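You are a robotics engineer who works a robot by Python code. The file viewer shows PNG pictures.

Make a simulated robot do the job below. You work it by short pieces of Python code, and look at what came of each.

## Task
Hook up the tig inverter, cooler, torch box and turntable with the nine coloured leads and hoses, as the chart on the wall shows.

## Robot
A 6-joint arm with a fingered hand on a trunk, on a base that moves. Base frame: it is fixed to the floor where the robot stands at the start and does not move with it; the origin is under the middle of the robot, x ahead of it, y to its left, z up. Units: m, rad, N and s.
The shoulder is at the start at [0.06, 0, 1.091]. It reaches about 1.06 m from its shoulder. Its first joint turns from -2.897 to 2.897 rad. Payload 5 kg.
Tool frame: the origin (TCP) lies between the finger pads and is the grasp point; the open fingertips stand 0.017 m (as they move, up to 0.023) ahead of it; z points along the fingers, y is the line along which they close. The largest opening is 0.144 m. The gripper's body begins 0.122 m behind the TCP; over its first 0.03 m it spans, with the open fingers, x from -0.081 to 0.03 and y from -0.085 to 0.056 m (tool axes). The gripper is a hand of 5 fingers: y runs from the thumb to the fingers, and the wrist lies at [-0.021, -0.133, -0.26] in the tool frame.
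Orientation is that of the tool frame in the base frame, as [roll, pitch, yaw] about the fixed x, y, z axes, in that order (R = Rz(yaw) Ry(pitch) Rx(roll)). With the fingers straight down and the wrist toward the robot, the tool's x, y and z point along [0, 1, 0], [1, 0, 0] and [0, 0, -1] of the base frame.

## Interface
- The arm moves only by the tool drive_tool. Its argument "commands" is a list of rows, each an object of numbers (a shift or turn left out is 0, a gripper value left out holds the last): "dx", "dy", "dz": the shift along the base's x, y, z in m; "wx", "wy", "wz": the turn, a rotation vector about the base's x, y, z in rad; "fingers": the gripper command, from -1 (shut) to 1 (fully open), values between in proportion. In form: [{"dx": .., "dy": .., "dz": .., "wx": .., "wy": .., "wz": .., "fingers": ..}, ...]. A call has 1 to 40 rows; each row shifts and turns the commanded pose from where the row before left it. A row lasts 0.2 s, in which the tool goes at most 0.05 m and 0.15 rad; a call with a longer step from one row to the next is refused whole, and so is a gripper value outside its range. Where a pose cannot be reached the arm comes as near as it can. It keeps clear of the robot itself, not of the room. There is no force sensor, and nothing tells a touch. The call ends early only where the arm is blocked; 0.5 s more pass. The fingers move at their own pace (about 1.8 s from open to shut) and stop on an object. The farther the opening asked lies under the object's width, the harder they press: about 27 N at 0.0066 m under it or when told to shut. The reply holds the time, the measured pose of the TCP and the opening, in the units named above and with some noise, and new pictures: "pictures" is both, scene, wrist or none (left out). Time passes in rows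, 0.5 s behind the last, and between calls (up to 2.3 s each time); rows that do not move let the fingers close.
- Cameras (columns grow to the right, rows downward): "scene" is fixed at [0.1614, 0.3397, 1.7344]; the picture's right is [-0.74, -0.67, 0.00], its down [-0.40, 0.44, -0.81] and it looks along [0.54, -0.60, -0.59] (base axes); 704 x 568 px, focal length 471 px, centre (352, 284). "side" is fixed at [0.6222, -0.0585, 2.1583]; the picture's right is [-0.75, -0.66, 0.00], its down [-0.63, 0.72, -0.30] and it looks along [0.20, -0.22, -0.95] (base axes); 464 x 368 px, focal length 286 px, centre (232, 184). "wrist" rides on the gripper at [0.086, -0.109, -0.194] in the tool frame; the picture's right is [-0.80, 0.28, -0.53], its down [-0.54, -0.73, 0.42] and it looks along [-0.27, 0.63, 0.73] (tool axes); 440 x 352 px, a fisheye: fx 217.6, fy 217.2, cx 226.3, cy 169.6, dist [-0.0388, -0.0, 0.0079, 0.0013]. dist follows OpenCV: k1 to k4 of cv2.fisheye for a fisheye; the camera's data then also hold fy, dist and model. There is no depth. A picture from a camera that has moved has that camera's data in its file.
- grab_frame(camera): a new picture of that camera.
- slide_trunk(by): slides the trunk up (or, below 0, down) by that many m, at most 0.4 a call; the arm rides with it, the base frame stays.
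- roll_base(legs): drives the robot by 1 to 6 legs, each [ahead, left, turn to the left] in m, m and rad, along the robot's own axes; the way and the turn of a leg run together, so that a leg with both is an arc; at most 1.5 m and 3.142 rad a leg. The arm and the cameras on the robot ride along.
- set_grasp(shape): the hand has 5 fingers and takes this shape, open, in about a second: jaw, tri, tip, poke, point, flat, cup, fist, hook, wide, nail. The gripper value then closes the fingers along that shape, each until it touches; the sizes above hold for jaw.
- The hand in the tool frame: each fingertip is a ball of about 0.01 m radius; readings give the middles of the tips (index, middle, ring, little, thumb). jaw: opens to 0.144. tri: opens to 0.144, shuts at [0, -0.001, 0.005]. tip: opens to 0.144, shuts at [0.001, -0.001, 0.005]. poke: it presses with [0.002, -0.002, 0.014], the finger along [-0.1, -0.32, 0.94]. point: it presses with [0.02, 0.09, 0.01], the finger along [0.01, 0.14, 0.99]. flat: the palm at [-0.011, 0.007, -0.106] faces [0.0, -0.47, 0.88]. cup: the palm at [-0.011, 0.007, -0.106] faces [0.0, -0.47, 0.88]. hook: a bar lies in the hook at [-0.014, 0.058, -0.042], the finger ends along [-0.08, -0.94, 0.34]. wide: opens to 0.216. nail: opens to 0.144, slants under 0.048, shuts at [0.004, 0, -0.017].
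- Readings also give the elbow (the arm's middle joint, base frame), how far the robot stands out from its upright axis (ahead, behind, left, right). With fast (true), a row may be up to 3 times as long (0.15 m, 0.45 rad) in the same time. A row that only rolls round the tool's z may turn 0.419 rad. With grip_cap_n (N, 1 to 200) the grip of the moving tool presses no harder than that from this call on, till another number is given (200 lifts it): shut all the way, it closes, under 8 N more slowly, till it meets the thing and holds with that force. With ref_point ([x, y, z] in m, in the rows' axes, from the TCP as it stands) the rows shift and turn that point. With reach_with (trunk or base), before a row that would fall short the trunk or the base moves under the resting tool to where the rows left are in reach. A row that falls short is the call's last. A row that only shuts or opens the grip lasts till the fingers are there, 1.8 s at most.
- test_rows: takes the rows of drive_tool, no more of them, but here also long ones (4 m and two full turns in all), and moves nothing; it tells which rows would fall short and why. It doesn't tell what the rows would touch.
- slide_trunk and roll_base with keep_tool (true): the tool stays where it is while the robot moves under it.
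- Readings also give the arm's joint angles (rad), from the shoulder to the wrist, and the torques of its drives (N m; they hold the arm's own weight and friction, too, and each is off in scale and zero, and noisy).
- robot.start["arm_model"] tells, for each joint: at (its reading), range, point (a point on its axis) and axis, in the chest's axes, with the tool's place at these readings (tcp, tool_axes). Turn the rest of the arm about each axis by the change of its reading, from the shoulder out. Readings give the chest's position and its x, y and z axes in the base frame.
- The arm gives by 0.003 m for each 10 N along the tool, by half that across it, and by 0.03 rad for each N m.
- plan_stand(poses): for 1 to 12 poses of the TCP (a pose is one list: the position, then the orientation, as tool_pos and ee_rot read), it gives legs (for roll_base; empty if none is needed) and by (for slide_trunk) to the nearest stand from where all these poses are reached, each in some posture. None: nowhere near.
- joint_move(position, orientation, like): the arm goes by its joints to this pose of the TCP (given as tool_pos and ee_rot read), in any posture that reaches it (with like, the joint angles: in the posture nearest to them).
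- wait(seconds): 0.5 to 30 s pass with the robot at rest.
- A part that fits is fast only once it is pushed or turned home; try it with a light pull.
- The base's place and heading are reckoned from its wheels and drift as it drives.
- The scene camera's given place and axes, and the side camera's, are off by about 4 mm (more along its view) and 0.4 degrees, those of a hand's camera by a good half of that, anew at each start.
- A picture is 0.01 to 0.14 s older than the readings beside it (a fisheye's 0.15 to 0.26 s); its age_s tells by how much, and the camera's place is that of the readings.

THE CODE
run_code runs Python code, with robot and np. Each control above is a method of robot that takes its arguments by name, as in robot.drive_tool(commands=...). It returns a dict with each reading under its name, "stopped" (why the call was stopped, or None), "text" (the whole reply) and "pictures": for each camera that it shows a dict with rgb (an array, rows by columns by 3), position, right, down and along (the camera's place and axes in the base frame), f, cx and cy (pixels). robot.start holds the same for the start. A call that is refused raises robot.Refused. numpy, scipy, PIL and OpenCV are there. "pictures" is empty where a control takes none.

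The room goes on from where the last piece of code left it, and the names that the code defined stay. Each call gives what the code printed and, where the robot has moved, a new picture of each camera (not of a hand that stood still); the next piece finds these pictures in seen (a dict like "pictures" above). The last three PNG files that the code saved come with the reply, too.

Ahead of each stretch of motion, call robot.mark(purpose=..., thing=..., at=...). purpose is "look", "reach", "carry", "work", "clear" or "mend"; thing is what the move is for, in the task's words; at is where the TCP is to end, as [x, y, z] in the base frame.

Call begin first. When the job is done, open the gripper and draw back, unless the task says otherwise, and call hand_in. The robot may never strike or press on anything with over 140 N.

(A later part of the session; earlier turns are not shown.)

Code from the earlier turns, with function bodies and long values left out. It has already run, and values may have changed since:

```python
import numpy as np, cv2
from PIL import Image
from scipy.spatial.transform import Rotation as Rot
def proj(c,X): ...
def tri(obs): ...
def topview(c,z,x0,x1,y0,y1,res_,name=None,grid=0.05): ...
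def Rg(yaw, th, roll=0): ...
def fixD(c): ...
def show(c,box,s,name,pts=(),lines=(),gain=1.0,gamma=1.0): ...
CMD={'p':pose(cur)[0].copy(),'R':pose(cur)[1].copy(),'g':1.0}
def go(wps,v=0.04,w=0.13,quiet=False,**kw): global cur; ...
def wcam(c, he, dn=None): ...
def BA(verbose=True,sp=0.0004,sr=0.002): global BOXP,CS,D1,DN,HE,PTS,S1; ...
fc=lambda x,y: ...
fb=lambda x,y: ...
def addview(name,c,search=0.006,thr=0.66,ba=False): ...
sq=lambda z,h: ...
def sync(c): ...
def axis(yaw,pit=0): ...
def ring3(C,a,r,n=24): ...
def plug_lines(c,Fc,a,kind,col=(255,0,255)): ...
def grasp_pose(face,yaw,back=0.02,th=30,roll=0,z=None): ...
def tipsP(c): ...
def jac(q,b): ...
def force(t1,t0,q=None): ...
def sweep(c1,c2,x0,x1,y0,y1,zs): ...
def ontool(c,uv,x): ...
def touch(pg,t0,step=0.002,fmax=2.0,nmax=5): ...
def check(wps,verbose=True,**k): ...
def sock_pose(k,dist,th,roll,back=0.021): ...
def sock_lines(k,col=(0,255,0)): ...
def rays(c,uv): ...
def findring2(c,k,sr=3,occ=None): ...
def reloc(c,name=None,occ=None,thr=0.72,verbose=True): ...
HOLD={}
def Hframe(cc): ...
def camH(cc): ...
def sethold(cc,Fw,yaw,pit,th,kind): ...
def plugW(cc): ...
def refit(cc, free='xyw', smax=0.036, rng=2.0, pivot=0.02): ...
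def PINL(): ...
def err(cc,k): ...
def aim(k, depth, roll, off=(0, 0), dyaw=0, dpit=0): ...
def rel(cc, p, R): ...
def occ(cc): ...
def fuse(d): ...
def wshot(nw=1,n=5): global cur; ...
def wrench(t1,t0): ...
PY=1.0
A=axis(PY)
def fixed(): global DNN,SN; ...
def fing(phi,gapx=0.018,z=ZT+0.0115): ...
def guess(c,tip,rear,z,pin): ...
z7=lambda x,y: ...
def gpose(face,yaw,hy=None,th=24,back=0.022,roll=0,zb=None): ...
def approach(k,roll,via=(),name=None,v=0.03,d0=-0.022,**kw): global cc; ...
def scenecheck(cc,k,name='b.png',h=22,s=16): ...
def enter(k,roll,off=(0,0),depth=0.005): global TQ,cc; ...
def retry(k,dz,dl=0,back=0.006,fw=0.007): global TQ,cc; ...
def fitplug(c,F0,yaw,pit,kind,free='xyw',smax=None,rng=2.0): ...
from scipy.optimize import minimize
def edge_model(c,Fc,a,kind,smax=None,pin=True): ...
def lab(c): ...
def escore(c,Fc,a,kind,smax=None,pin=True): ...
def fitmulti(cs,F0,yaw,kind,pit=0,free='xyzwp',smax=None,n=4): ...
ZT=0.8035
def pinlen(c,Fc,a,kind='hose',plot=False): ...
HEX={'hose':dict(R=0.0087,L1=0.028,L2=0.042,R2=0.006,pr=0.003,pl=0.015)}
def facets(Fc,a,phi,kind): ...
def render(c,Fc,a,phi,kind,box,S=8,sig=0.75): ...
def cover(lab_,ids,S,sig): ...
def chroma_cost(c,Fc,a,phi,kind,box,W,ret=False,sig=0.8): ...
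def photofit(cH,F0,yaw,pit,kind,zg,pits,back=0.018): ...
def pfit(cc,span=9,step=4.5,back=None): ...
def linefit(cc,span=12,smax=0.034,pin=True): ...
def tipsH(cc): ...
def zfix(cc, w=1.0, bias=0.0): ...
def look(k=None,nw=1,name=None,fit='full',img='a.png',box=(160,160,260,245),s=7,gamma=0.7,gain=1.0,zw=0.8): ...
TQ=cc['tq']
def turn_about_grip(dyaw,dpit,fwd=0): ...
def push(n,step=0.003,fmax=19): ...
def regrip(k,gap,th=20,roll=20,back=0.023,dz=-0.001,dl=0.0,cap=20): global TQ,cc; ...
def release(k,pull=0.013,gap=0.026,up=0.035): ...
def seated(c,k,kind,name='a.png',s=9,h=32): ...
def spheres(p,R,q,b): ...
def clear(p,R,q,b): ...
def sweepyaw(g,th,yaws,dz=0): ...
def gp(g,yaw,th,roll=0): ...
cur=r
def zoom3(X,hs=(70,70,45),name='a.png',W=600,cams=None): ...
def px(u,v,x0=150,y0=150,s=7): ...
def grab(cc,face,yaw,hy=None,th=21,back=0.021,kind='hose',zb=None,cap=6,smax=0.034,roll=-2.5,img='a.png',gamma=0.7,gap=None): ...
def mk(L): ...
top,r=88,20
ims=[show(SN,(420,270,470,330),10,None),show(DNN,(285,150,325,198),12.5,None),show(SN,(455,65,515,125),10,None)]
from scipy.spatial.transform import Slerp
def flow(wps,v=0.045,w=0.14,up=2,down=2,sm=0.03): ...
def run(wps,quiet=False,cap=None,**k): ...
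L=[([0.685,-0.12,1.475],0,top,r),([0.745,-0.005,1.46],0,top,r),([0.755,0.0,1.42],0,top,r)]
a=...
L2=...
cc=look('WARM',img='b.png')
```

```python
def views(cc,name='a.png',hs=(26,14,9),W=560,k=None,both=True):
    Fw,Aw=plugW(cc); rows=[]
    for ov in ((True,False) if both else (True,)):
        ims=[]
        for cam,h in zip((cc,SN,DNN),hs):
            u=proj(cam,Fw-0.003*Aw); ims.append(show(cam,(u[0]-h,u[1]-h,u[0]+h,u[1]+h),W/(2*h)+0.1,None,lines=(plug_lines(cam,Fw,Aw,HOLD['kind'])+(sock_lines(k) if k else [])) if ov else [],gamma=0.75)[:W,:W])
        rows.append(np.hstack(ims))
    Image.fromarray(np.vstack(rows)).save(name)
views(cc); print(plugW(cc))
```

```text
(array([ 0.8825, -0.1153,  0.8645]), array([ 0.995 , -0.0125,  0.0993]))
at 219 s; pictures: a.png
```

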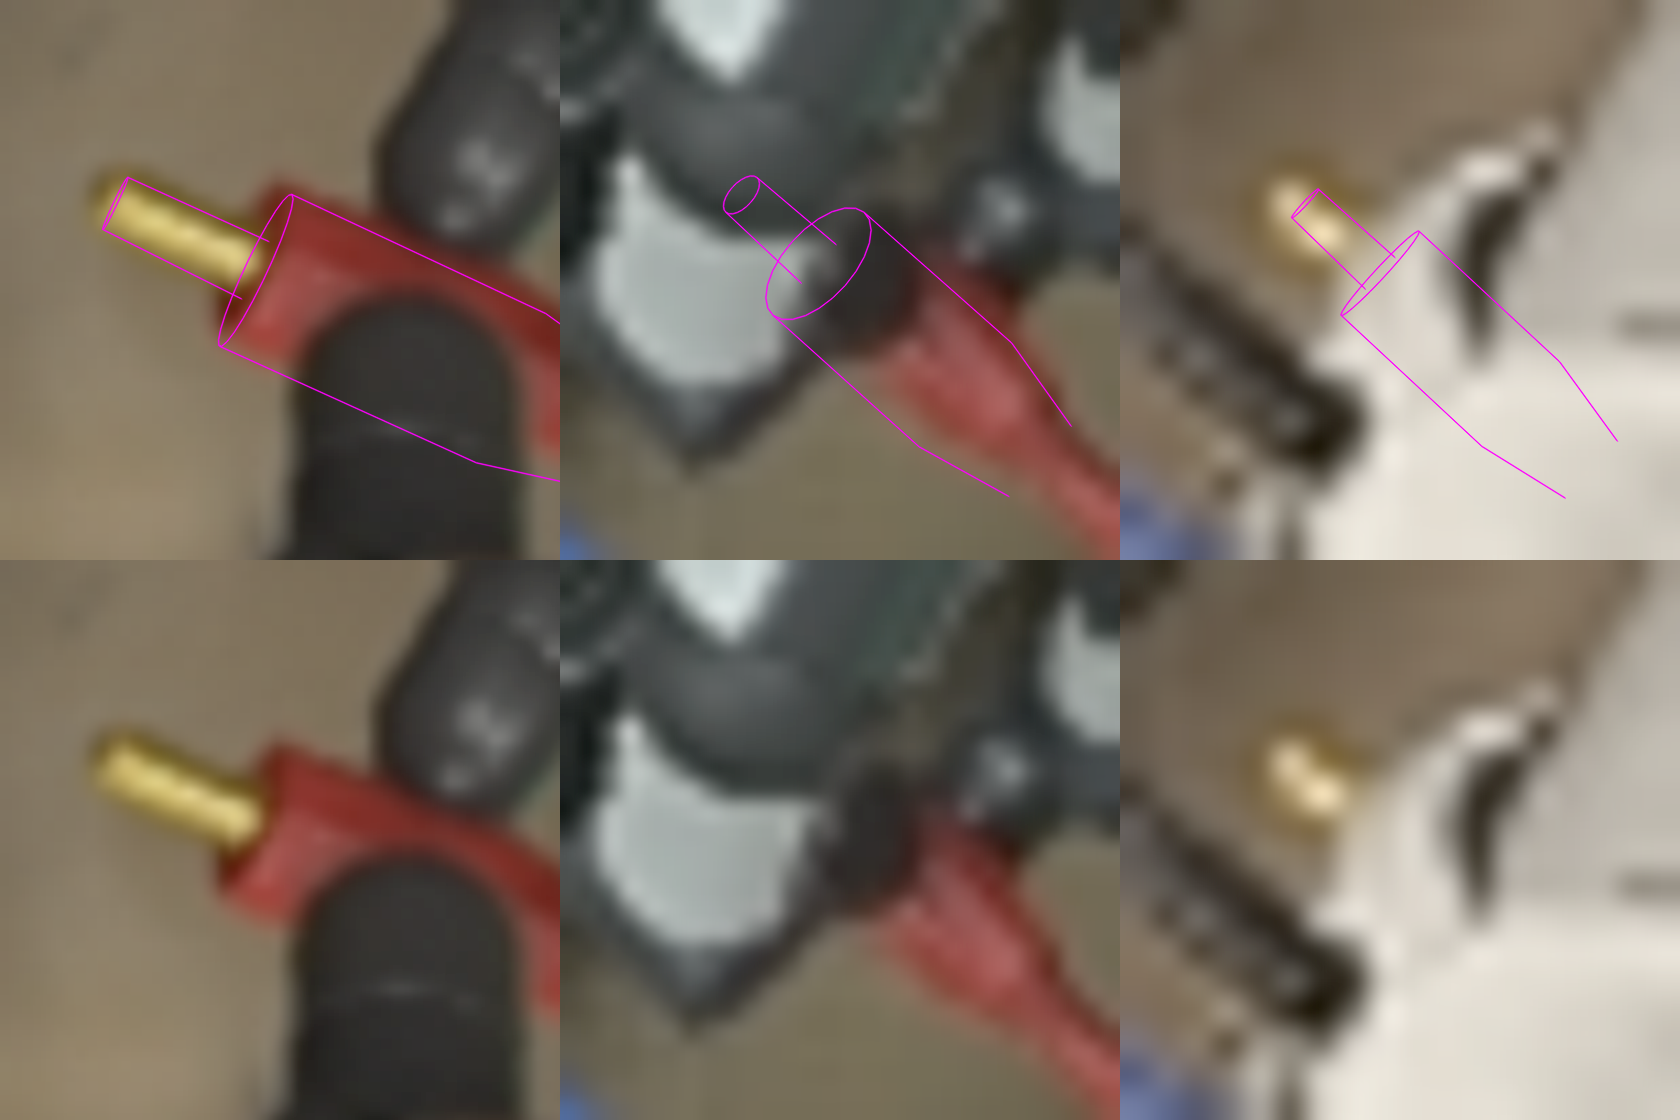

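```python
def chroma_cost(c,Fc,a,phi,kind,box,W,ret=False,sig=0.8):
    x0,y0,x1,y1=box; I=c['rgb'][y0:y1,x0:x1].astype(np.float32); lab_=render(c,Fc,a,phi,kind,box)
    yy,xx=np.mgrid[0:y1-y0,0:x1-x0]/30.-0.7; rs=[];outs=[]
    for Y,sg in ((0.6*I.mean(2)[...,None],SIG[0]),(np.stack([0.7*(I[...,0]-I[...,1]),0.8*((I[...,0]+I[...,1])/2-I[...,2])],-1),SIG[1])):
        B=[cover(lab_,[i,i+6],8,sg) for i in range(1,7)]+[cover(lab_,[13],8,sg),cover(lab_,[14],8,sg)]
        fg=sum(B); B+=[(1-fg)*g for g in(1,xx,yy,xx*yy,xx*xx,yy*yy)]
        Am=np.stack([b[W] for b in B],1); y=Y[W]; reg=np.zeros((7,len(B)))
        for i in range(7): reg[i,:7]=-0.4/7; reg[i,i]+=0.4
        x=np.linalg.lstsq(np.vstack([Am,reg]),np.vstack([y,np.zeros((7,y.shape[1]))]),rcond=None)[0]; rs.append(Am@x-y); outs.append((np.stack(B,-1)@x,Y))
    if ret: return np.concatenate([o[0] for o in outs],-1),np.concatenate([o[1] for o in outs],-1)
    r=np.hstack(rs); return np.mean(np.sqrt(16+r**2).sum(1))
def pwin(cH,F0,a,kind,L=0.009):
    h=HEX[kind]; R=h['R']
    P=np.vstack([ring3(F0+a*(h['pl']+0.004),a,h['pr']+0.004),ring3(F0+a*0.002,a,R+0.0035),ring3(F0-a*L,a,R+0.0035)]); P2=np.vstack([ring3(F0,a,0.004),ring3(F0-a*0.034,a,0.004)])
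    uv=proj(cH,np.vstack([P,P2])); box=tuple(np.r_[np.floor(uv.min(0))-3,np.ceil(uv.max(0))+3].astype(int))
    W=np.zeros((box[3]-box[1],box[2]-box[0]),np.uint8); cv2.fillConvexPoly(W,cv2.convexHull((proj(cH,P)-box[:2]).astype(np.int32)),1)
    return box,W>0
SIG=[0.7,1.0]
cH=camH(cc); a=axis(HOLD['yaw'],HOLD['pit']); box,W=pwin(cH,HOLD['F'],a,'hose',0.007)
import time
def fit6(cH,F0,yaw,pit,kind,box,W,free=(0,1,3,4,5),phis=(0,0.35,0.7)):
    v=cH['position']-F0; v/=v[2]
    def un(x):
        z=np.zeros(6); z[list(free)]=x
        return F0+np.array([z[0],z[1],0])*1e-3+v*z[2]*3e-3,yaw+3*z[3],pit+5*z[4],z[5]*0.3
    res=[]
    for ph in phis:
        def cost(x):
            F,w,p,f=un(x); return chroma_cost(cH,F,axis(w,p),ph+f,kind,box,W)
        n=len(free); o=minimize(cost,np.zeros(n),method='Nelder-Mead',options=dict(initial_simplex=np.vstack([np.zeros(n),0.6*np.eye(n)]),xatol=0.04,fatol=0.003))
        F,w,p,f=un(o.x); res.append((o.fun,F,w,p,ph+f))
    return sorted(res,key=lambda r:r[0])
t=time.time()
for SIG in ([0.7,1.0],[0.6,1.2],[0.8,0.9]):
    for r_ in fit6(cH,HOLD['F'],HOLD['yaw'],HOLD['pit'],'hose',box,W,free=(0,1,2,3,4,5)): print(SIG,'%.2f'%r_[0],np.round(r_[1]*1e3,1),np.round(r_[2:],1),np.degrees(r_[4]).round())
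print(time.time()-t, tipsH(cc)*1e3)
```

```text
[0.7, 1.0] 18.17 [16.5 -2.8 -0. ] [ 6.7 14.5  0.4] 20.0
[0.7, 1.0] 18.28 [16.2 -1.   3.4] [ 6.8 13.2  0.2] 14.0
[0.7, 1.0] 18.40 [16.1  2.2  8.9] [ 3.5 11.   0.4] 22.0
[0.6, 1.2] 18.20 [16.4 -0.9  3.5] [ 4.6 11.7  0.4] 21.0
[0.6, 1.2] 18.25 [16.2  0.9  7. ] [ 5.4 13.   0.3] 17.0
[0.6, 1.2] 18.27 [16.1 -0.1  4.7] [ 5.2 12.   0.4] 20.0
[0.8, 0.9] 18.30 [16.5 -1.7  1.9] [ 6.6 15.1  0.4] 25.0
[0.8, 0.9] 18.30 [16.6 -1.6  1.9] [ 5.9 15.   0.5] 27.0
[0.8, 0.9] 18.45 [16.   1.6  8.2] [ 4.7 11.6  0.2] 13.0
35.220983266830444 [[ -1.5186 -12.      16.234 ]
 [ -2.9389  15.7     18.2596]]
at 219 s; pictures: none, as the robot has not moved
```

```python
SIG=[0.7,1.0]
r_=fit6(cH,np.array([0.0161,0.0022,0.0095]),3,11,'hose',box,W,free=(0,1,3,4,5),phis=(0.35,))[0]; print(r_)
def resid(cH,r_,kind,box,W,name='a.png'):
    M,Y=chroma_cost(cH,r_[1],axis(r_[2],r_[3]),r_[4],kind,box,W,ret=True); rows=[]
    for ch in range(3):
        lo,hi=Y[...,ch][W].min(),Y[...,ch][W].max(); n=lambda I:np.clip((I-lo)/(hi-lo)*255,0,255)
        rows.append(np.hstack([n(Y[...,ch]),n(M[...,ch])*W,np.clip(128+5*(Y-M)[...,ch],0,255)*W]))
    im=np.vstack(rows).astype(np.uint8); Image.fromarray(im).resize((im.shape[1]*9,im.shape[0]*9),Image.NEAREST).save(name)
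resid(cH,r_,'hose',box,W)
```

```text
(np.float64(18.40467783290983), array([0.0161, 0.0024, 0.0095]), np.float64(4.5289506287958154), np.float64(10.625625878057965), np.float64(0.29339097408013864))
at 219 s; pictures: a.png
```

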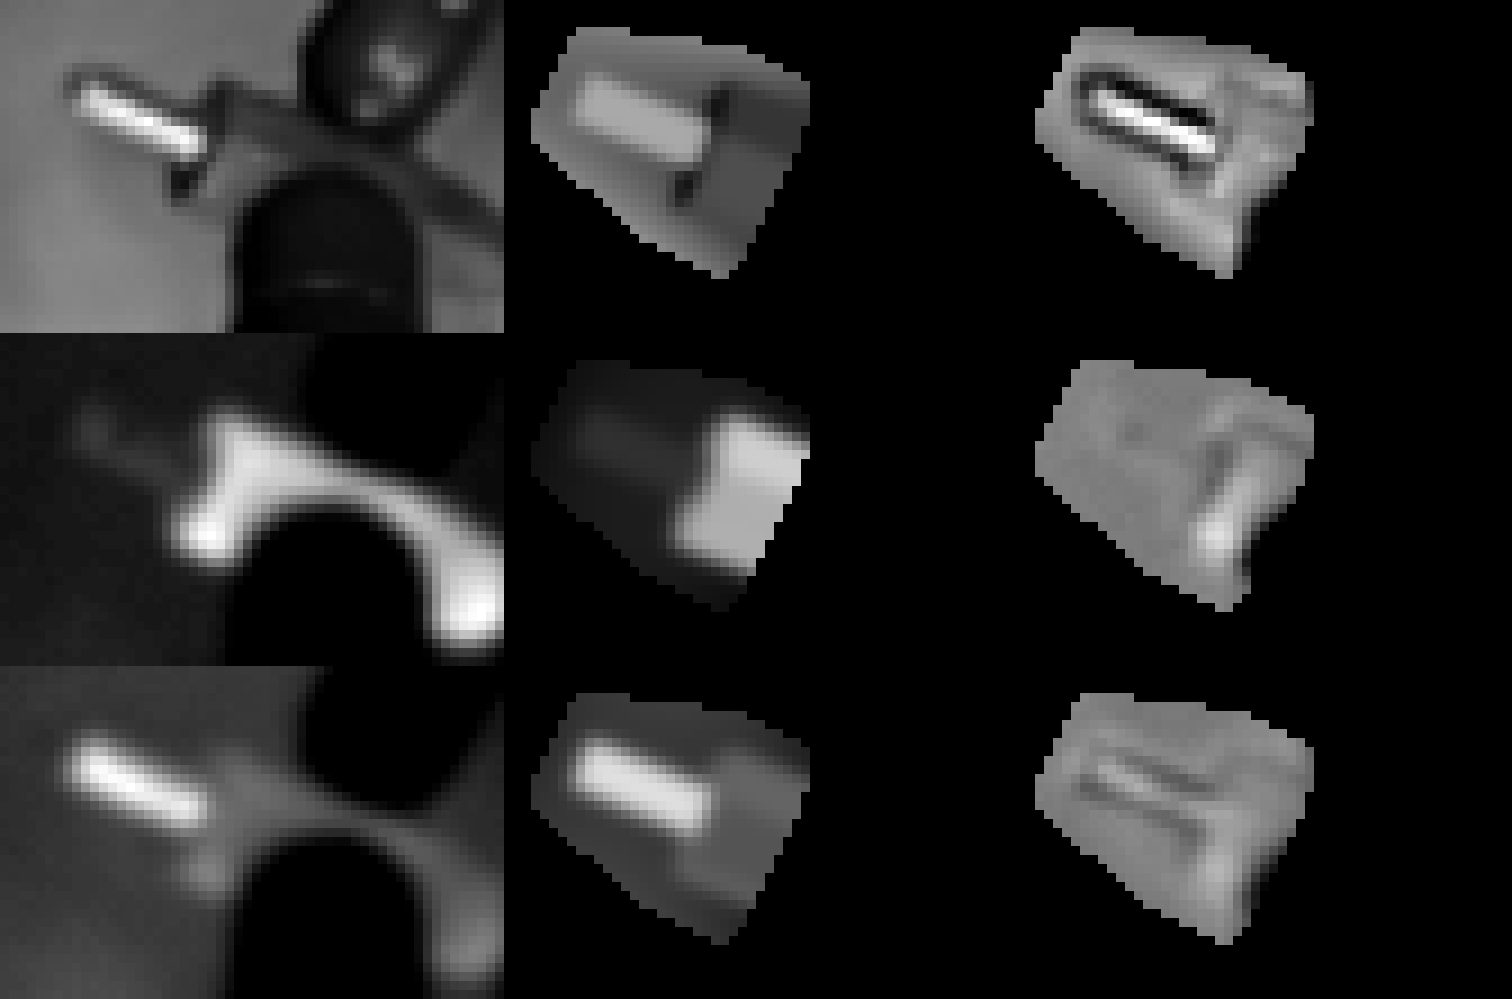

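```python
NS=5
def render2(c,Fc,a,phi,kind,box,S=8):
    x0,y0,x1,y1=box; lab_=np.zeros(((y1-y0)*S,(x1-x0)*S),np.uint8); Fs,pin=facets(Fc,a,phi,kind); C=Fc-a*0.015; h=HEX[kind]
    T=lambda P:np.round(((proj(c,P)-[x0,y0])*S-0.5)*16).astype(np.int32)
    v=c['position']-Fc; front=v@a>0; m=v-a*(v@a); m/=np.linalg.norm(m); n=np.cross(a,m)
    def dp():
        cv2.fillConvexPoly(lab_,cv2.convexHull(T(pin)),14+NS,8,4)
        t=np.arcsin(np.linspace(-1,1,NS+1)); E=h['pr']*(np.cos(t)[:,None]*m+np.sin(t)[:,None]*n)
        Q=T(np.vstack([Fc+E,Fc+E+a*(h['pl']-0.0006)]))
        for i in range(NS): cv2.fillConvexPoly(lab_,Q[[i,i+1,NS+2+i,NS+1+i]],14+i,8,4)
    if not front: dp()
    for i,P in enumerate(Fs):
        nn=np.cross(P[1]-P[0],P[2]-P[0]); mm=P.mean(0); nn*=np.sign(nn@(mm-C))
        if nn@(c['position']-mm)>0: cv2.fillConvexPoly(lab_,T(P),i+1,8,4)
    if front: dp()
    return lab_
def pcost(c,Fc,a,phi,kind,box,W,ret=False):
    x0,y0,x1,y1=box; h,w=y1-y0,x1-x0; I=c['rgb'][y0:y1,x0:x1].astype(np.float32); lab_=render2(c,Fc,a,phi,kind,box); K=15+NS
    idx=(np.arange(h*8)//8)[:,None]*w+(np.arange(w*8)//8)[None,:]
    M=np.bincount((idx*K+lab_).ravel(),minlength=h*w*K).reshape(h,w,K).astype(np.float32)/64
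    M=np.concatenate([M[...,1:7]+M[...,7:13],M[...,13:]],-1); nb=M.shape[-1]
    yy,xx=np.mgrid[0:h,0:w]/30.-0.7; rs=[];outs=[]
    for Y,sg,lam in ((0.6*I.mean(2)[...,None],SIG[0],0.12),(np.stack([0.7*(I[...,0]-I[...,1]),0.8*((I[...,0]+I[...,1])/2-I[...,2])],-1),SIG[1],0.5)):
        B=cv2.GaussianBlur(M,(7,7),sg); bg=1-B.sum(-1)
        B=np.concatenate([B,np.stack([bg*g for g in(1,xx,yy,xx*yy,xx*xx,yy*yy)],-1)],-1); Am=B[W]; y=Y[W]
        reg=np.zeros((nb,nb+6)); reg[:7,:7]=lam*(np.eye(7)-1/7); reg[7:nb,7:nb]=lam*(np.eye(nb-7)-1/(nb-7))
        x=np.linalg.solve(Am.T@Am+reg.T@reg+1e-6*np.eye(nb+6),Am.T@y); rs.append(Am@x-y)
        if ret: outs.append((B@x,Y))
    if ret: return np.concatenate([o[0] for o in outs],-1),np.concatenate([o[1] for o in outs],-1)
    r=np.hstack(rs); return np.mean(np.sqrt(9+r**2).sum(1))-9
chroma_cost=pcost
def pwin(cH,F0,a,kind,L=0.016):
    h=HEX[kind]; R=h['R']
    P=np.vstack([ring3(F0+a*(h['pl']+0.004),a,h['pr']+0.004),ring3(F0+a*0.002,a,R+0.0035),ring3(F0-a*L,a,R+0.0035)])
    uv=proj(cH,P); box=tuple(np.r_[np.floor(uv.min(0))-4,np.ceil(uv.max(0))+4].astype(int))
    W=np.zeros((box[3]-box[1],box[2]-box[0]),np.uint8); cv2.fillConvexPoly(W,cv2.convexHull((uv-box[:2]).astype(np.int32)),1)
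    ti,tt=proj(cH,tipsH(cH))-box[:2]; I=lambda u:tuple(np.round(u-0.5).astype(int).tolist())
    cv2.line(W,I(tt),I(tt+[-1,25]),0,25); cv2.line(W,I(ti+[0,1]),I(ti+[14,-22]),0,21)
    return box,W>0
box,W=pwin(cH,HOLD['F'],a,'hose'); t=time.time()
for SIG in ([0.7,1.0],[0.6,0.9],[0.7,1.2]):
    rs=fit6(cH,np.array([0.0161,0.0022,0.0095]),3,11,'hose',box,W,free=(0,1,3,4,5))
    for r_ in rs: print(SIG,'%.2f'%r_[0],np.round(r_[1]*1e3,1),np.round(r_[2:4],1),np.degrees(r_[4]).round())
print(time.time()-t); resid(cH,rs[0],'hose',box,W)
```

```text
[0.7, 1.0] 1.65 [16.   2.1  9.5] [ 5.3 13.5] 17.0
[0.7, 1.0] 1.67 [16.   2.1  9.5] [ 5.  13.9] 16.0
[0.7, 1.0] 1.80 [16.1  2.1  9.5] [ 5.6 14.3] 44.0
[0.6, 0.9] 1.75 [16.   2.   9.5] [ 5.2 14. ] 16.0
[0.6, 0.9] 1.80 [16.   2.   9.5] [ 4.5 12.9] 13.0
[0.6, 0.9] 1.89 [16.1  2.1  9.5] [ 5.8 14.6] 44.0
[0.7, 1.2] 1.59 [16.   2.   9.5] [ 5.5 13.3] 15.0
[0.7, 1.2] 1.60 [16.   2.   9.5] [ 5.2 12.9] 15.0
[0.7, 1.2] 1.63 [15.9  1.9  9.5] [ 4.6 12.2] 15.0
5.6615684032440186
at 219 s; pictures: a.png
```

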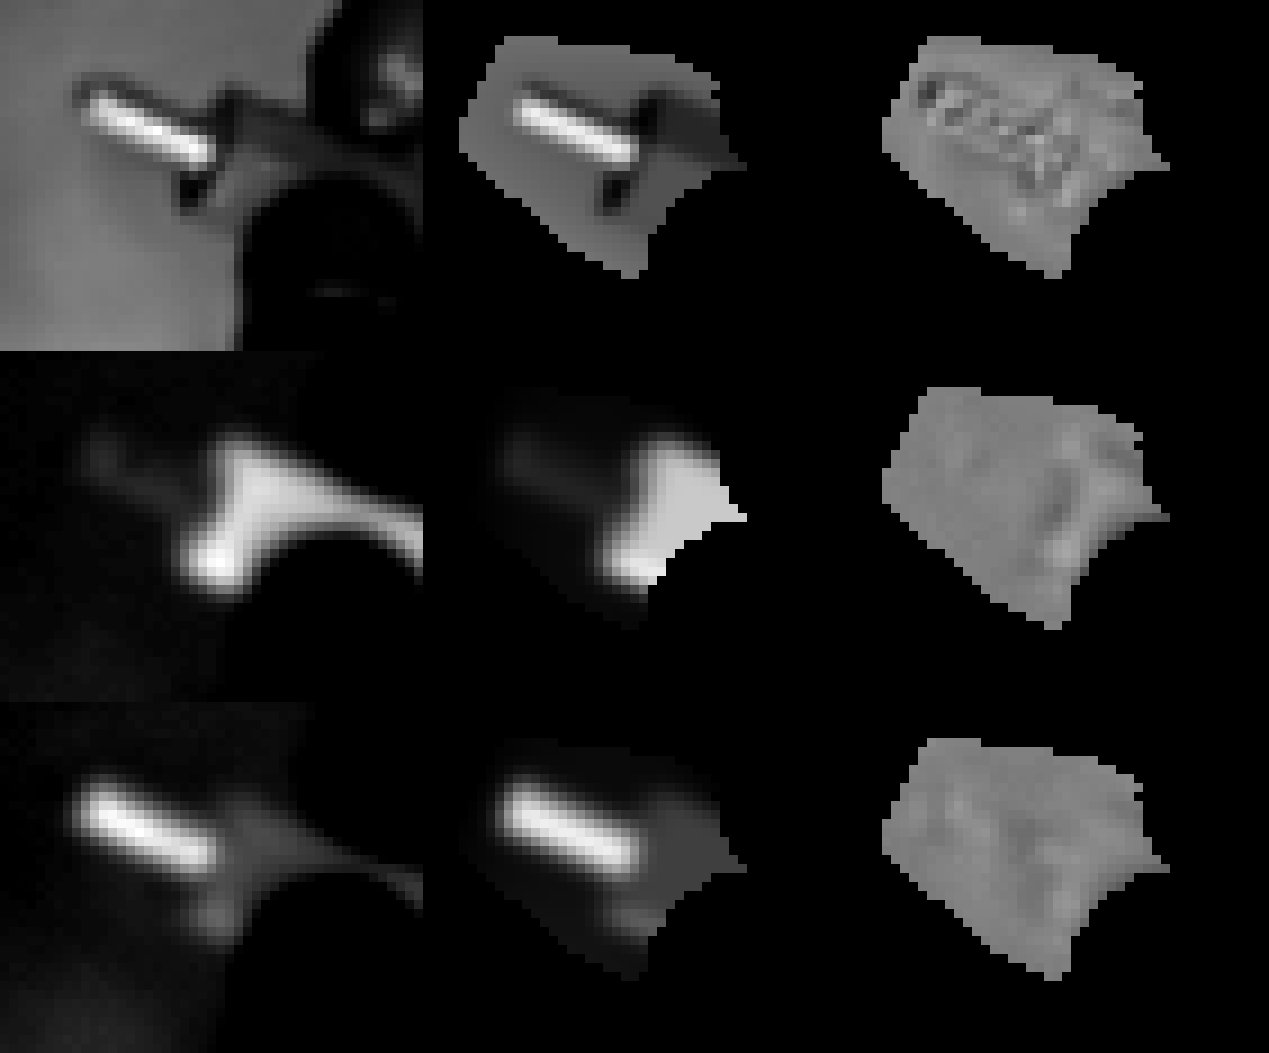

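```python
HEX['hose']['pl']=0.0156; SIG=[0.7,1.15]
def hexdist(X,Fc,a,phi,kind):
    h=HEX[kind]; u=np.cross([0,0,1.],a);u/=np.linalg.norm(u);v=np.cross(a,u); q=np.array([(X-Fc)@u,(X-Fc)@v]); s=-(X-Fc)@a
    R=h['R'] if s<h['L1'] else h['R']+(h['R2']-h['R'])*(s-h['L1'])/(h['L2']-h['L1'])
    t=phi+np.arange(7)*np.pi/3; Pn=R*np.stack([np.cos(t),np.sin(t)],1); d=[]
    for p0,p1 in zip(Pn[:-1],Pn[1:]):
        w=np.clip((q-p0)@(p1-p0)/((p1-p0)@(p1-p0)),0,1); d.append(np.linalg.norm(q-p0-w*(p1-p0)))
    return min(d)
rs=fit6(cH,np.array([0.0161,0.0022,0.0095]),4,12,'hose',box,W,free=(0,1,3,4,5),phis=(0.25,0.3)); r_=rs[0]; print(r_)
v=cH['position']-r_[1]; v/=v[2]; T=tipsH(cc)
for t in np.arange(-2,9,1.):
    F=r_[1]+v*t*1e-3; print(t,np.round(F*1e3,1),[round(hexdist(X,F,axis(r_[2],r_[3]),r_[4],'hose')*1e3,1) for X in T])
```

```text
(np.float64(1.5564953304060367), array([0.016 , 0.002 , 0.0095]), np.float64(5.435335757189379), np.float64(13.940044958239547), np.float64(0.2682158678496091))
-2.0 [16.   0.9  7.5] [np.float64(8.5), np.float64(14.5)]
-1.0 [16.   1.5  8.5] [np.float64(8.1), np.float64(13.4)]
0.0 [16.   2.   9.5] [np.float64(7.8), np.float64(12.4)]
1.0 [15.9  2.5 10.5] [np.float64(7.7), np.float64(11.3)]
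2.0 [15.9  3.  11.5] [np.float64(7.7), np.float64(10.2)]
3.0 [15.9  3.6 12.5] [np.float64(7.9), np.float64(9.2)]
4.0 [15.8  4.1 13.5] [np.float64(8.2), np.float64(8.1)]
5.0 [15.8  4.6 14.5] [np.float64(8.5), np.float64(7.1)]
6.0 [15.7  5.2 15.5] [np.float64(8.7), np.float64(6.0)]
7.0 [15.7  5.7 16.5] [np.float64(9.0), np.float64(4.9)]
8.0 [15.7  6.2 17.5] [np.float64(9.3), np.float64(3.9)]
at 219 s; pictures: none, as the robot has not moved
```

```python
RT=0.0081
def depthfix(cc,F,yaw,pit,phi,kind):
    cH=camH(cc); v=cH['position']-F; v/=v[2]; T=tipsH(cc); a=axis(yaw,pit); ts=np.arange(-9,9.01,0.1)*1e-3
    D=np.array([[hexdist(X,F+v*t,a,phi,kind) for X in T] for t in ts]); e=((D[:,0]-D[:,1])/0.0006)**2+((D.mean(1)-RT)/0.0005)**2; i=np.argmin(e)
    return F+v*ts[i],D[i]
def fullfit(cc,coarse=True,phis=None):
    kind=HOLD['kind']; cH=camH(cc)
    if coarse: linefit(cc)
    F,w,p=HOLD['F'],HOLD['yaw'],HOLD['pit']
    for it in range(2):
        box,W=pwin(cH,F,axis(w,p),kind)
        cost,F,w,p,ph=fit6(cH,F,w,p,kind,box,W,free=(0,1,3,4,5),phis=(phis or (0,0.35,0.7)) if it==0 else (ph,))[0]
        F,D=depthfix(cc,F,w,p,ph,kind)
    T=tipsH(cc); a=axis(w,p); back=(F-T.mean(0))@a; ph%=np.pi/3
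    HOLD.update(F=F,yaw=w,pit=p,phi=ph,back=back); cc['fit']=((cost,F,w,p,ph),box,W)
    print('fit %.2f F'%cost,np.round(F*1e3,1),'yaw %.1f (tips %.1f) pit %.1f phi %.0f'%(w,np.degrees(np.arctan2(T[0,0]-T[1,0],T[1,1]-T[0,1])),p,np.degrees(ph)),'contact',np.round(D*1e3,1),'back %.1f sink %.1f'%(back*1e3,(T.mean(0)-F+a*back)[2]*1e3))
def look(k=None,nw=1,name=None,fit='full',img='a.png',box=(160,160,260,245),s=7,gamma=0.7,gain=1.0):
    c=wshot(nw); cc=reloc(c,name,occ=occ(wcam(c,HE)),verbose=False); print('rings',len(cc['obs']),'corr',np.round((cc['tp']-cc['tp0'])*1e3,1),'gap',c['gap'],end=' ')
    if fit=='line': print('line %.2f'%linefit(cc))
    if fit=='full': fullfit(cc)
    if fit=='fine': fullfit(cc,False,(HOLD['phi'],))
    if k: err(cc,k)
    cc['im']=show(cc,box,s,img,lines=(sock_lines(k) if k else [])+plug_lines(cc,*plugW(cc),HOLD['kind']),gamma=gamma,gain=gain)
    return cc
HOLD.update(F=np.array([0.0158,0.0041,0.0135]),yaw=5.4,pit=13.9); fullfit(cc,False,(0.27,)); err(cc,'WARM')
for dp in (0,4,6):
  for dy in (0,3):
    print(dp,dy,[check([rel(cc,*aim('WARM',d,20,dpit=dp,dyaw=dy))]) for d in (0.009,)])
```

```text
fit 1.52 F [15.9  4.2 13.6] yaw 5.8 (tips 2.9) pit 14.2 phi 15 contact [8.2 8.2] back 16.8 sink 7.8
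WARM tip depth -42.3 left 9.7 up 9.9 mm | yaw 1.6 pit 11.5 | face gap 57.0
rows 2 ikerr 0.0000 jump 0.27 marg 1.04 qend [-0.23  0.71  1.08 -0.84  1.67  1.49] clear {'thumb-torch': 6, 'knuckle-torch': 11, 'cam-torchbody': 13, 'cam-torchbody2': 16}
0 0 [np.True_]
rows 2 ikerr 0.0000 jump 0.26 marg 1.06 qend [-0.22  0.7   1.1  -0.83  1.64  1.46] clear {'knuckle-torch': 6, 'thumb-torch': 7, 'cam-torchbody': 14, 'cam-torchbody2': 15, 'knuckle-inv': 27}
0 3 [np.True_]
rows 2 ikerr 0.0000 jump 0.21 marg 1.16 qend [-0.24  0.65  1.19 -0.81  1.53  1.6 ] clear {'thumb-torch': 12, 'knuckle-torch': 16, 'cam-torchbody': 19, 'cam-torchbody2': 22}
4 0 [np.True_]
rows 2 ikerr 0.0000 jump 0.20 marg 1.16 qend [-0.23  0.64  1.21 -0.8   1.5   1.56] clear {'knuckle-torch': 12, 'thumb-torch': 14, 'cam-torchbody': 20, 'cam-torchbody2': 22}
4 3 [np.True_]
rows 2 ikerr 0.0000 jump 0.18 marg 1.14 qend [-0.24  0.63  1.24 -0.8   1.46  1.66] clear {'thumb-torch': 15, 'knuckle-torch': 19, 'cam-torchbody': 23, 'cam-torchbody2': 26}
6 0 [np.True_]
rows 2 ikerr 0.0000 jump 0.17 marg 1.14 qend [-0.23  0.61  1.26 -0.78  1.43  1.61] clear {'knuckle-torch': 15, 'thumb-torch': 17, 'cam-torchbody': 24, 'cam-torchbody2': 26}
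6 3 [np.True_]
at 219 s; pictures: none, as the robot has not moved
```

```python
k='WARM'; roll=20; DP,DY=3,1
go([rel(cc,*aim(k,-0.018,roll,dpit=DP,dyaw=DY))+(None,0.014),rel(cc,*aim(k,-0.006,roll,dpit=DP,dyaw=DY))+(None,0.007)],quiet=True)
cc=look(k,img='b.png')
```

```text
rings 0 corr [0. 0. 0.] gap 0.0042 fit 4.41 F [-5.6  2.3  8.5] yaw -17.5 (tips 5.5) pit -4.8 phi 33 contact [6.3 7.9] back -3.2 sink 9.1
WARM tip depth -30.3 left -5.2 up -6.3 mm | yaw -15.6 pit -22.2 | face gap 43.7
at 221 s; pictures: scene, wrist, side, b.png
```

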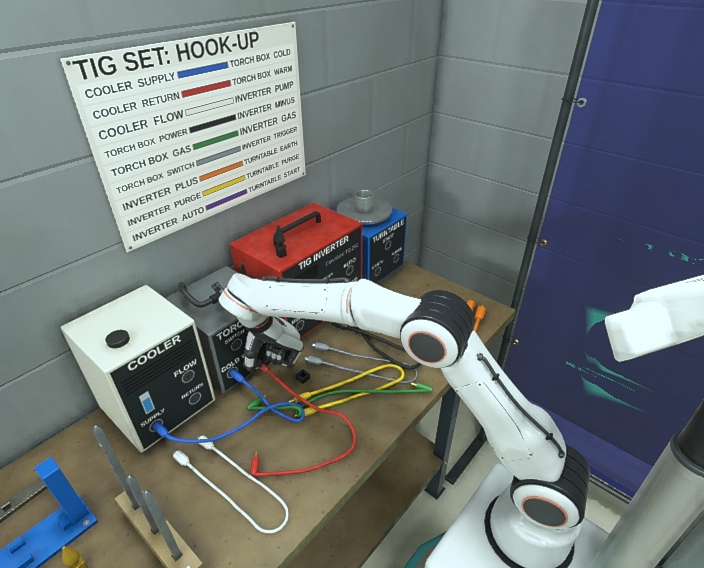

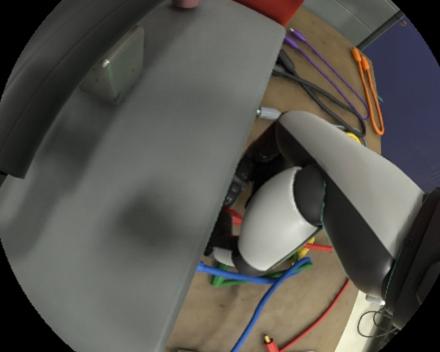

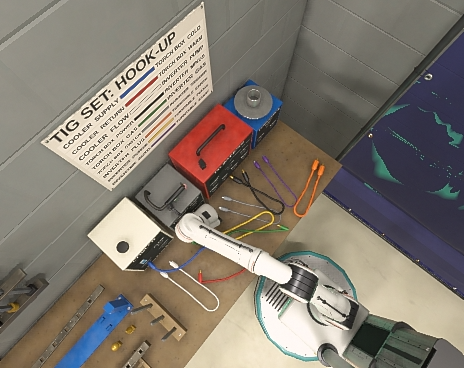

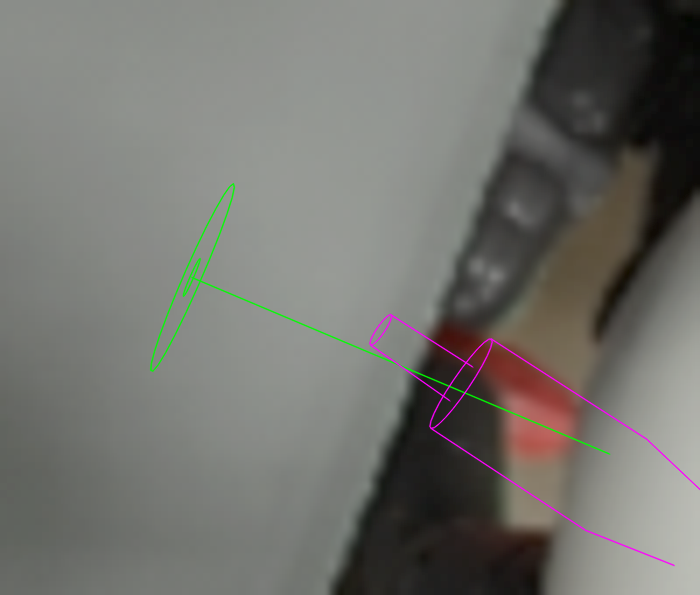

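```python
HOLD.update(F=np.array([0.0159,0.0040,0.0127]),yaw=5.8,pit=14.2,phi=0.26,back=0.0168); err(cc,k)
go([rel(cc,*aim(k,-0.006,roll,dpit=10,dyaw=DY))+(None,0.007)],quiet=True)
cc=look(k,img='b.png',fit=None)
```

```text
WARM tip depth -6.7 left -0.9 up -0.1 mm | yaw 1.1 pit 2.9 | face gap 21.7
rings 0 corr [0. 0. 0.] gap 0.0047 WARM tip depth -4.2 left 1.2 up -0.4 mm | yaw 1.1 pit 10.0 | face gap 19.0
at 222 s; pictures: scene, wrist, side, b.png
```

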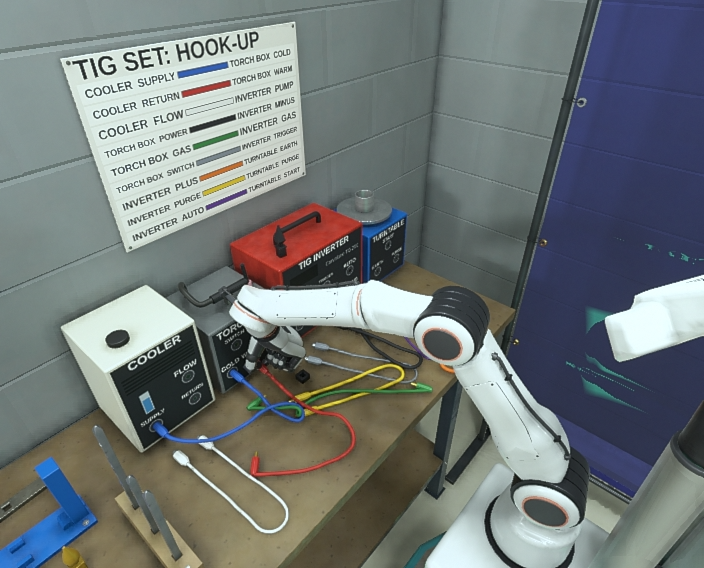

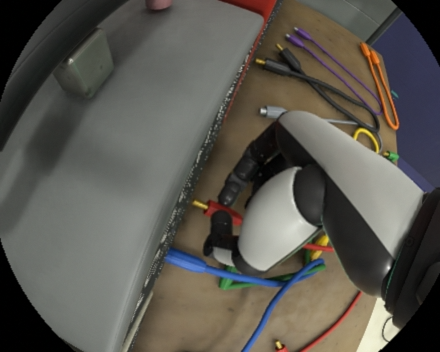

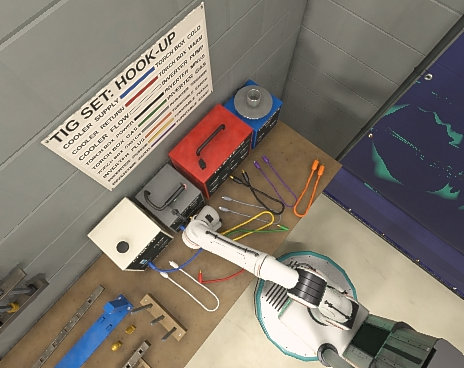

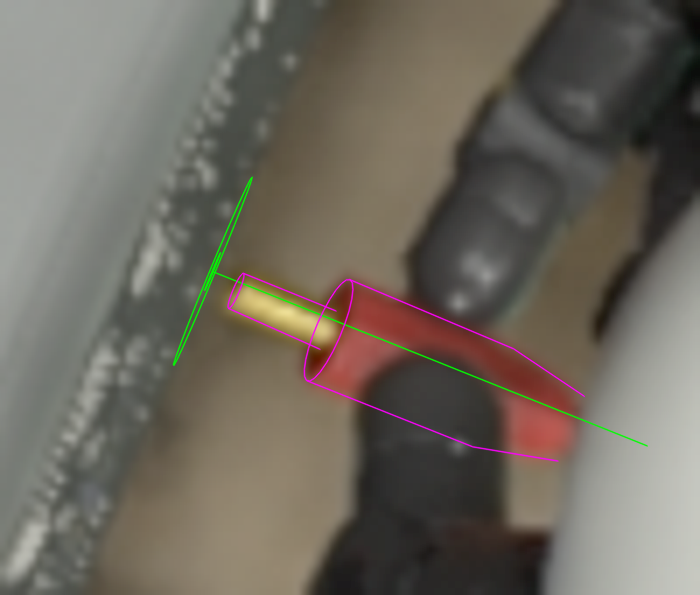

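```python
fullfit(cc,False,(HOLD['phi'],)); err(cc,k)
fb_=fitplug(cc,PTS['COLD'],PY,0,'hose',free='xyw',rng=1.5); print(np.round((fb_[0]-PTS['COLD'])*1e3,1),fb_[1:])
show(cc,(150,180,250,290),8,'a.png',lines=plug_lines(cc,PTS['COLD'],A,'hose')+plug_lines(cc,*plugW(cc),'hose')+sock_lines(k),gamma=0.7);
```

```text
fit 2.11 F [15.9  4.5 13.6] yaw 6.3 (tips 3.8) pit 15.0 phi 17 contact [8.  8.1] back 16.6 sink 7.9
WARM tip depth -4.2 left 1.5 up 0.9 mm | yaw 1.3 pit 10.9 | face gap 18.9
[-0.6  0.5  0. ] (np.float64(3.916855177560059), 0.0, np.float64(4.450323660045246))
at 222 s; pictures: a.png
```

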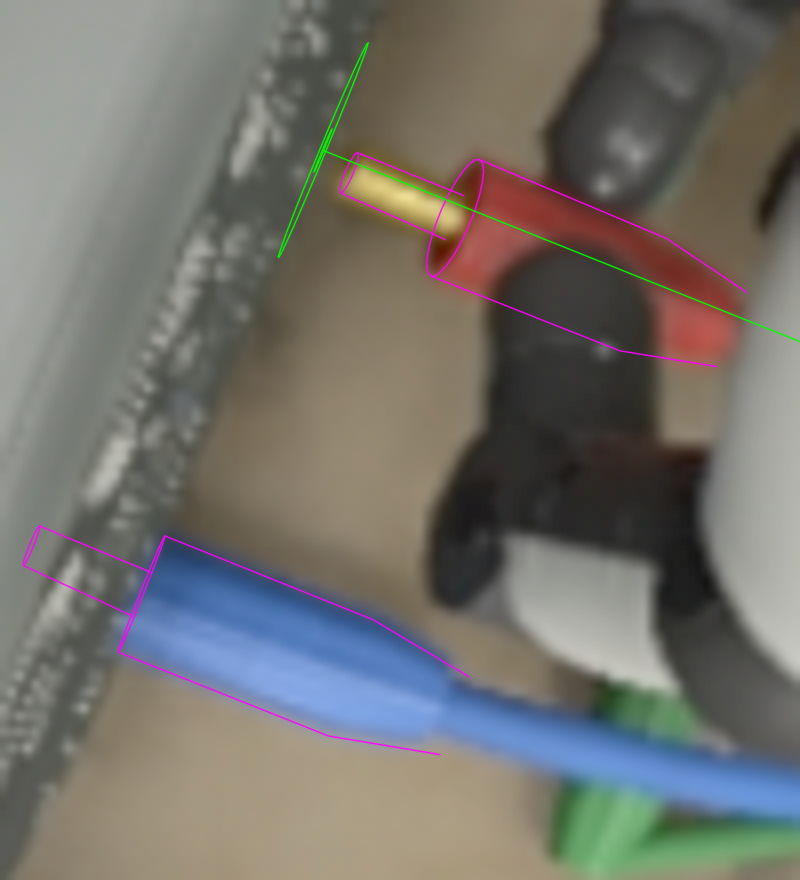

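```python
def enter(k,roll,off=(0,0),depth=0.005,dpit=0,dyaw=0,img='a.png'):
    global cc,TQ
    robot.mark(purpose='work',thing='plug into '+k,at=aim(k,PINL(),roll)[0].tolist())
    go([rel(cc,*aim(k,-0.0015,roll,off,dyaw,dpit))+(None,0.004)],quiet=True); TQ=np.array(cur['joint torques'])
    go([(CMD['p']+A*(depth+0.0015),None,None,0.0035)],quiet=True); print('force',force(cur['joint torques'],TQ))
    cc=look(k,nw=1,fit=None,img=img); print('force',force(cc['tq'],TQ))
enter(k,roll,off=(0.0003,0),dpit=7,dyaw=1,img='b.png')
```

```text
force [-4.4  0.9  0.9]
rings 0 corr [0. 0. 0.] gap 0.0048 WARM tip depth 4.5 left 0.6 up 1.2 mm | yaw 0.9 pit 7.3 | face gap 10.4
force [-2.5  0.9 -0.5]
at 224 s; pictures: scene, wrist, side, b.png
```

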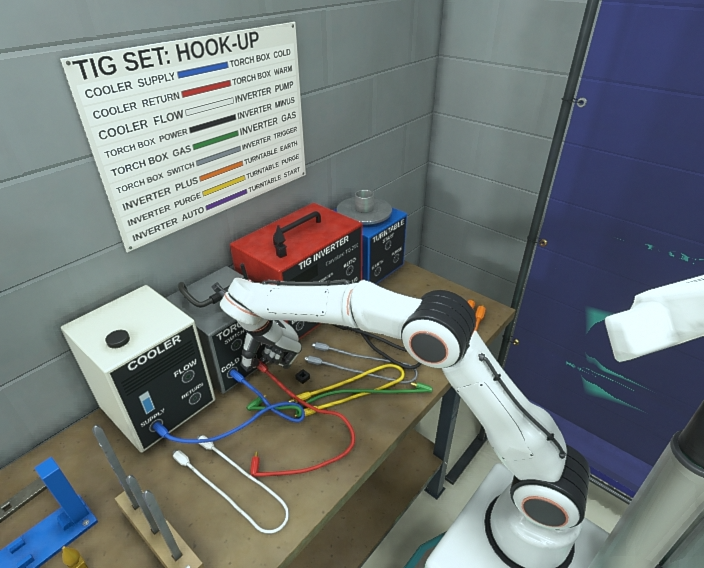

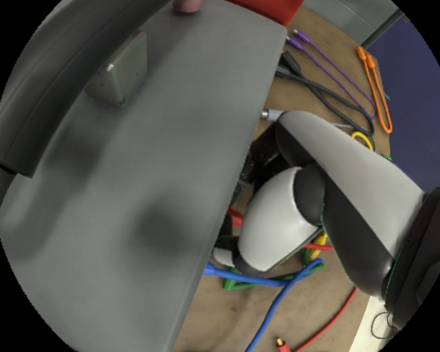

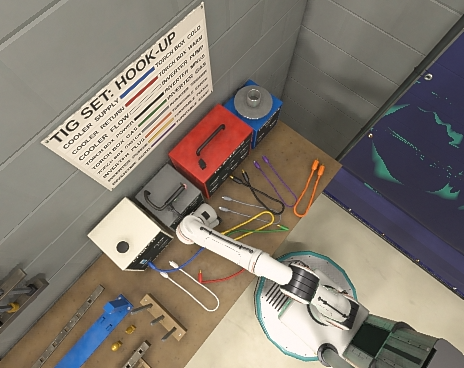

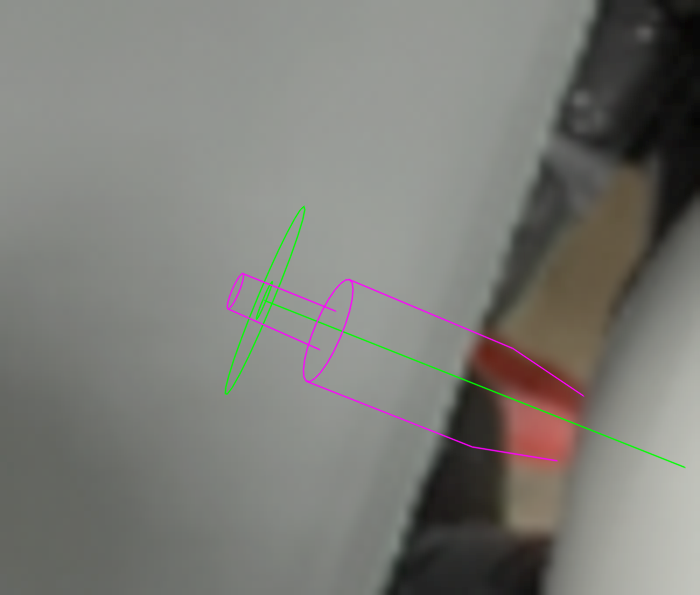

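```python
fixed()
Fw,Aw=plugW(cc); u=proj(SN,Fw-0.03*Aw); h=20
a=show(SN,(u[0]-h,u[1]-h,u[0]+h,u[1]+h),16,None,lines=plug_lines(SN,Fw,Aw,'hose')+sock_lines(k),gamma=0.7)
b_=show(SN,(u[0]-h,u[1]-h,u[0]+h,u[1]+h),16,None,gamma=0.7)
c_=show(cc,(215,195,255,235),16,None,lines=plug_lines(cc,Fw,Aw,'hose'),gamma=0.7)
Image.fromarray(np.hstack([a,b_,c_])).save('a.png')
```

```text
at 224 s; pictures: a.png
```

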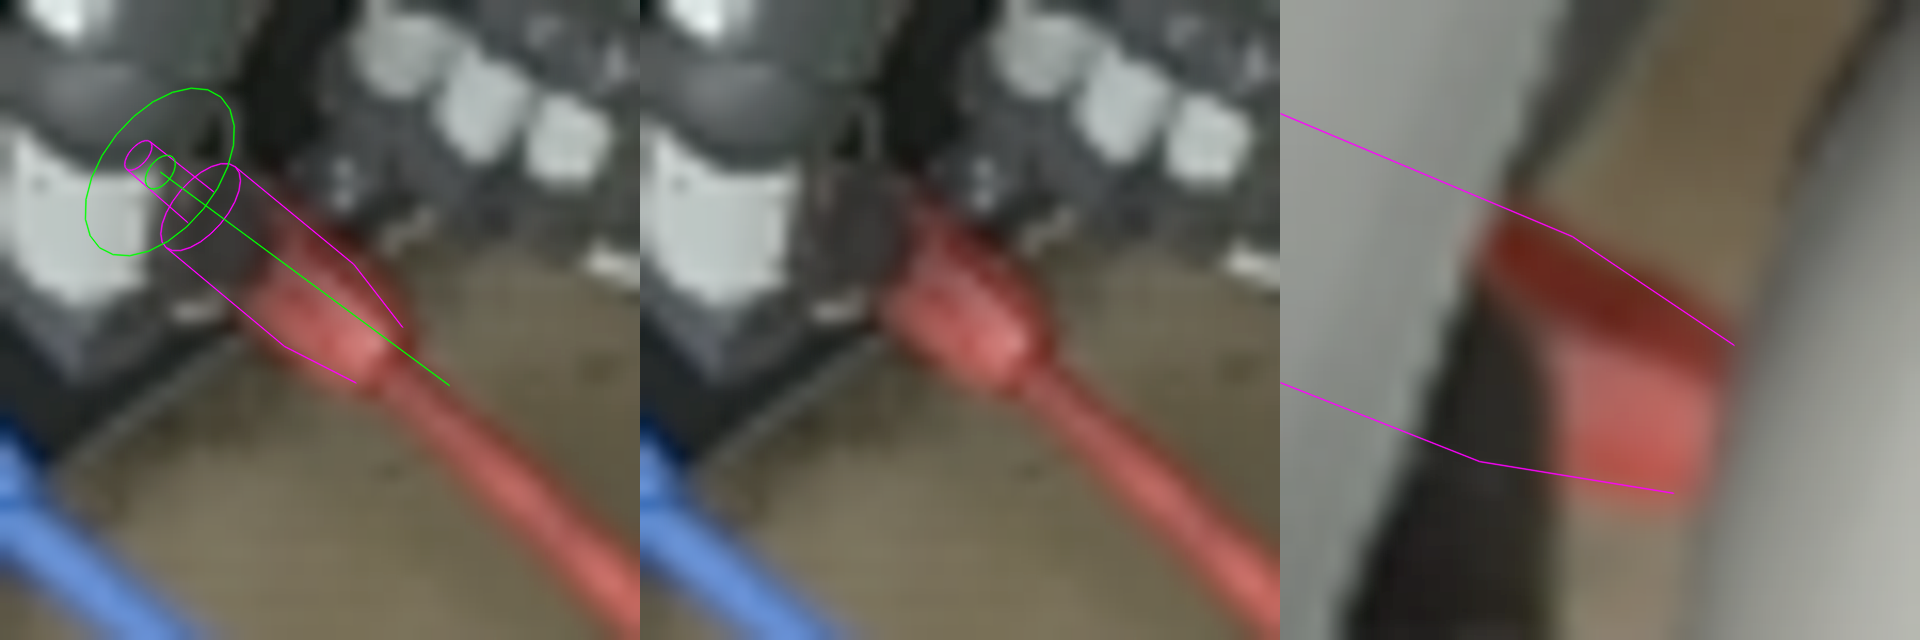

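```python
def turn_about(pt_tool,dyaw,dpit,fwd=0,up=0):
    Q=Rot.from_euler('ZY',[dyaw,-dpit],degrees=True).as_matrix(); g=CMD['p']+CMD['R']@pt_tool; R=Q@CMD['R']
    return g+A*fwd+[0,0,up]-R@pt_tool,R
def gripT(): return Rg(0,HOLD['th']).T@(HOLD['F']-axis(HOLD['yaw'],HOLD['pit'])*HOLD['back'])
go([turn_about(gripT(),0,8,0,0.001)+(None,)],w=0.05,quiet=True)
cc=look(k,img='b.png',fit=None); print(force(cc['tq'],TQ))
```

```text
rings 0 corr [0. 0. 0.] gap 0.005 WARM tip depth 3.9 left 1.3 up 6.6 mm | yaw 1.1 pit 15.1 | face gap 10.6
[-8.  -0.4  3.6]
at 226 s; pictures: scene, wrist, side, b.png
```

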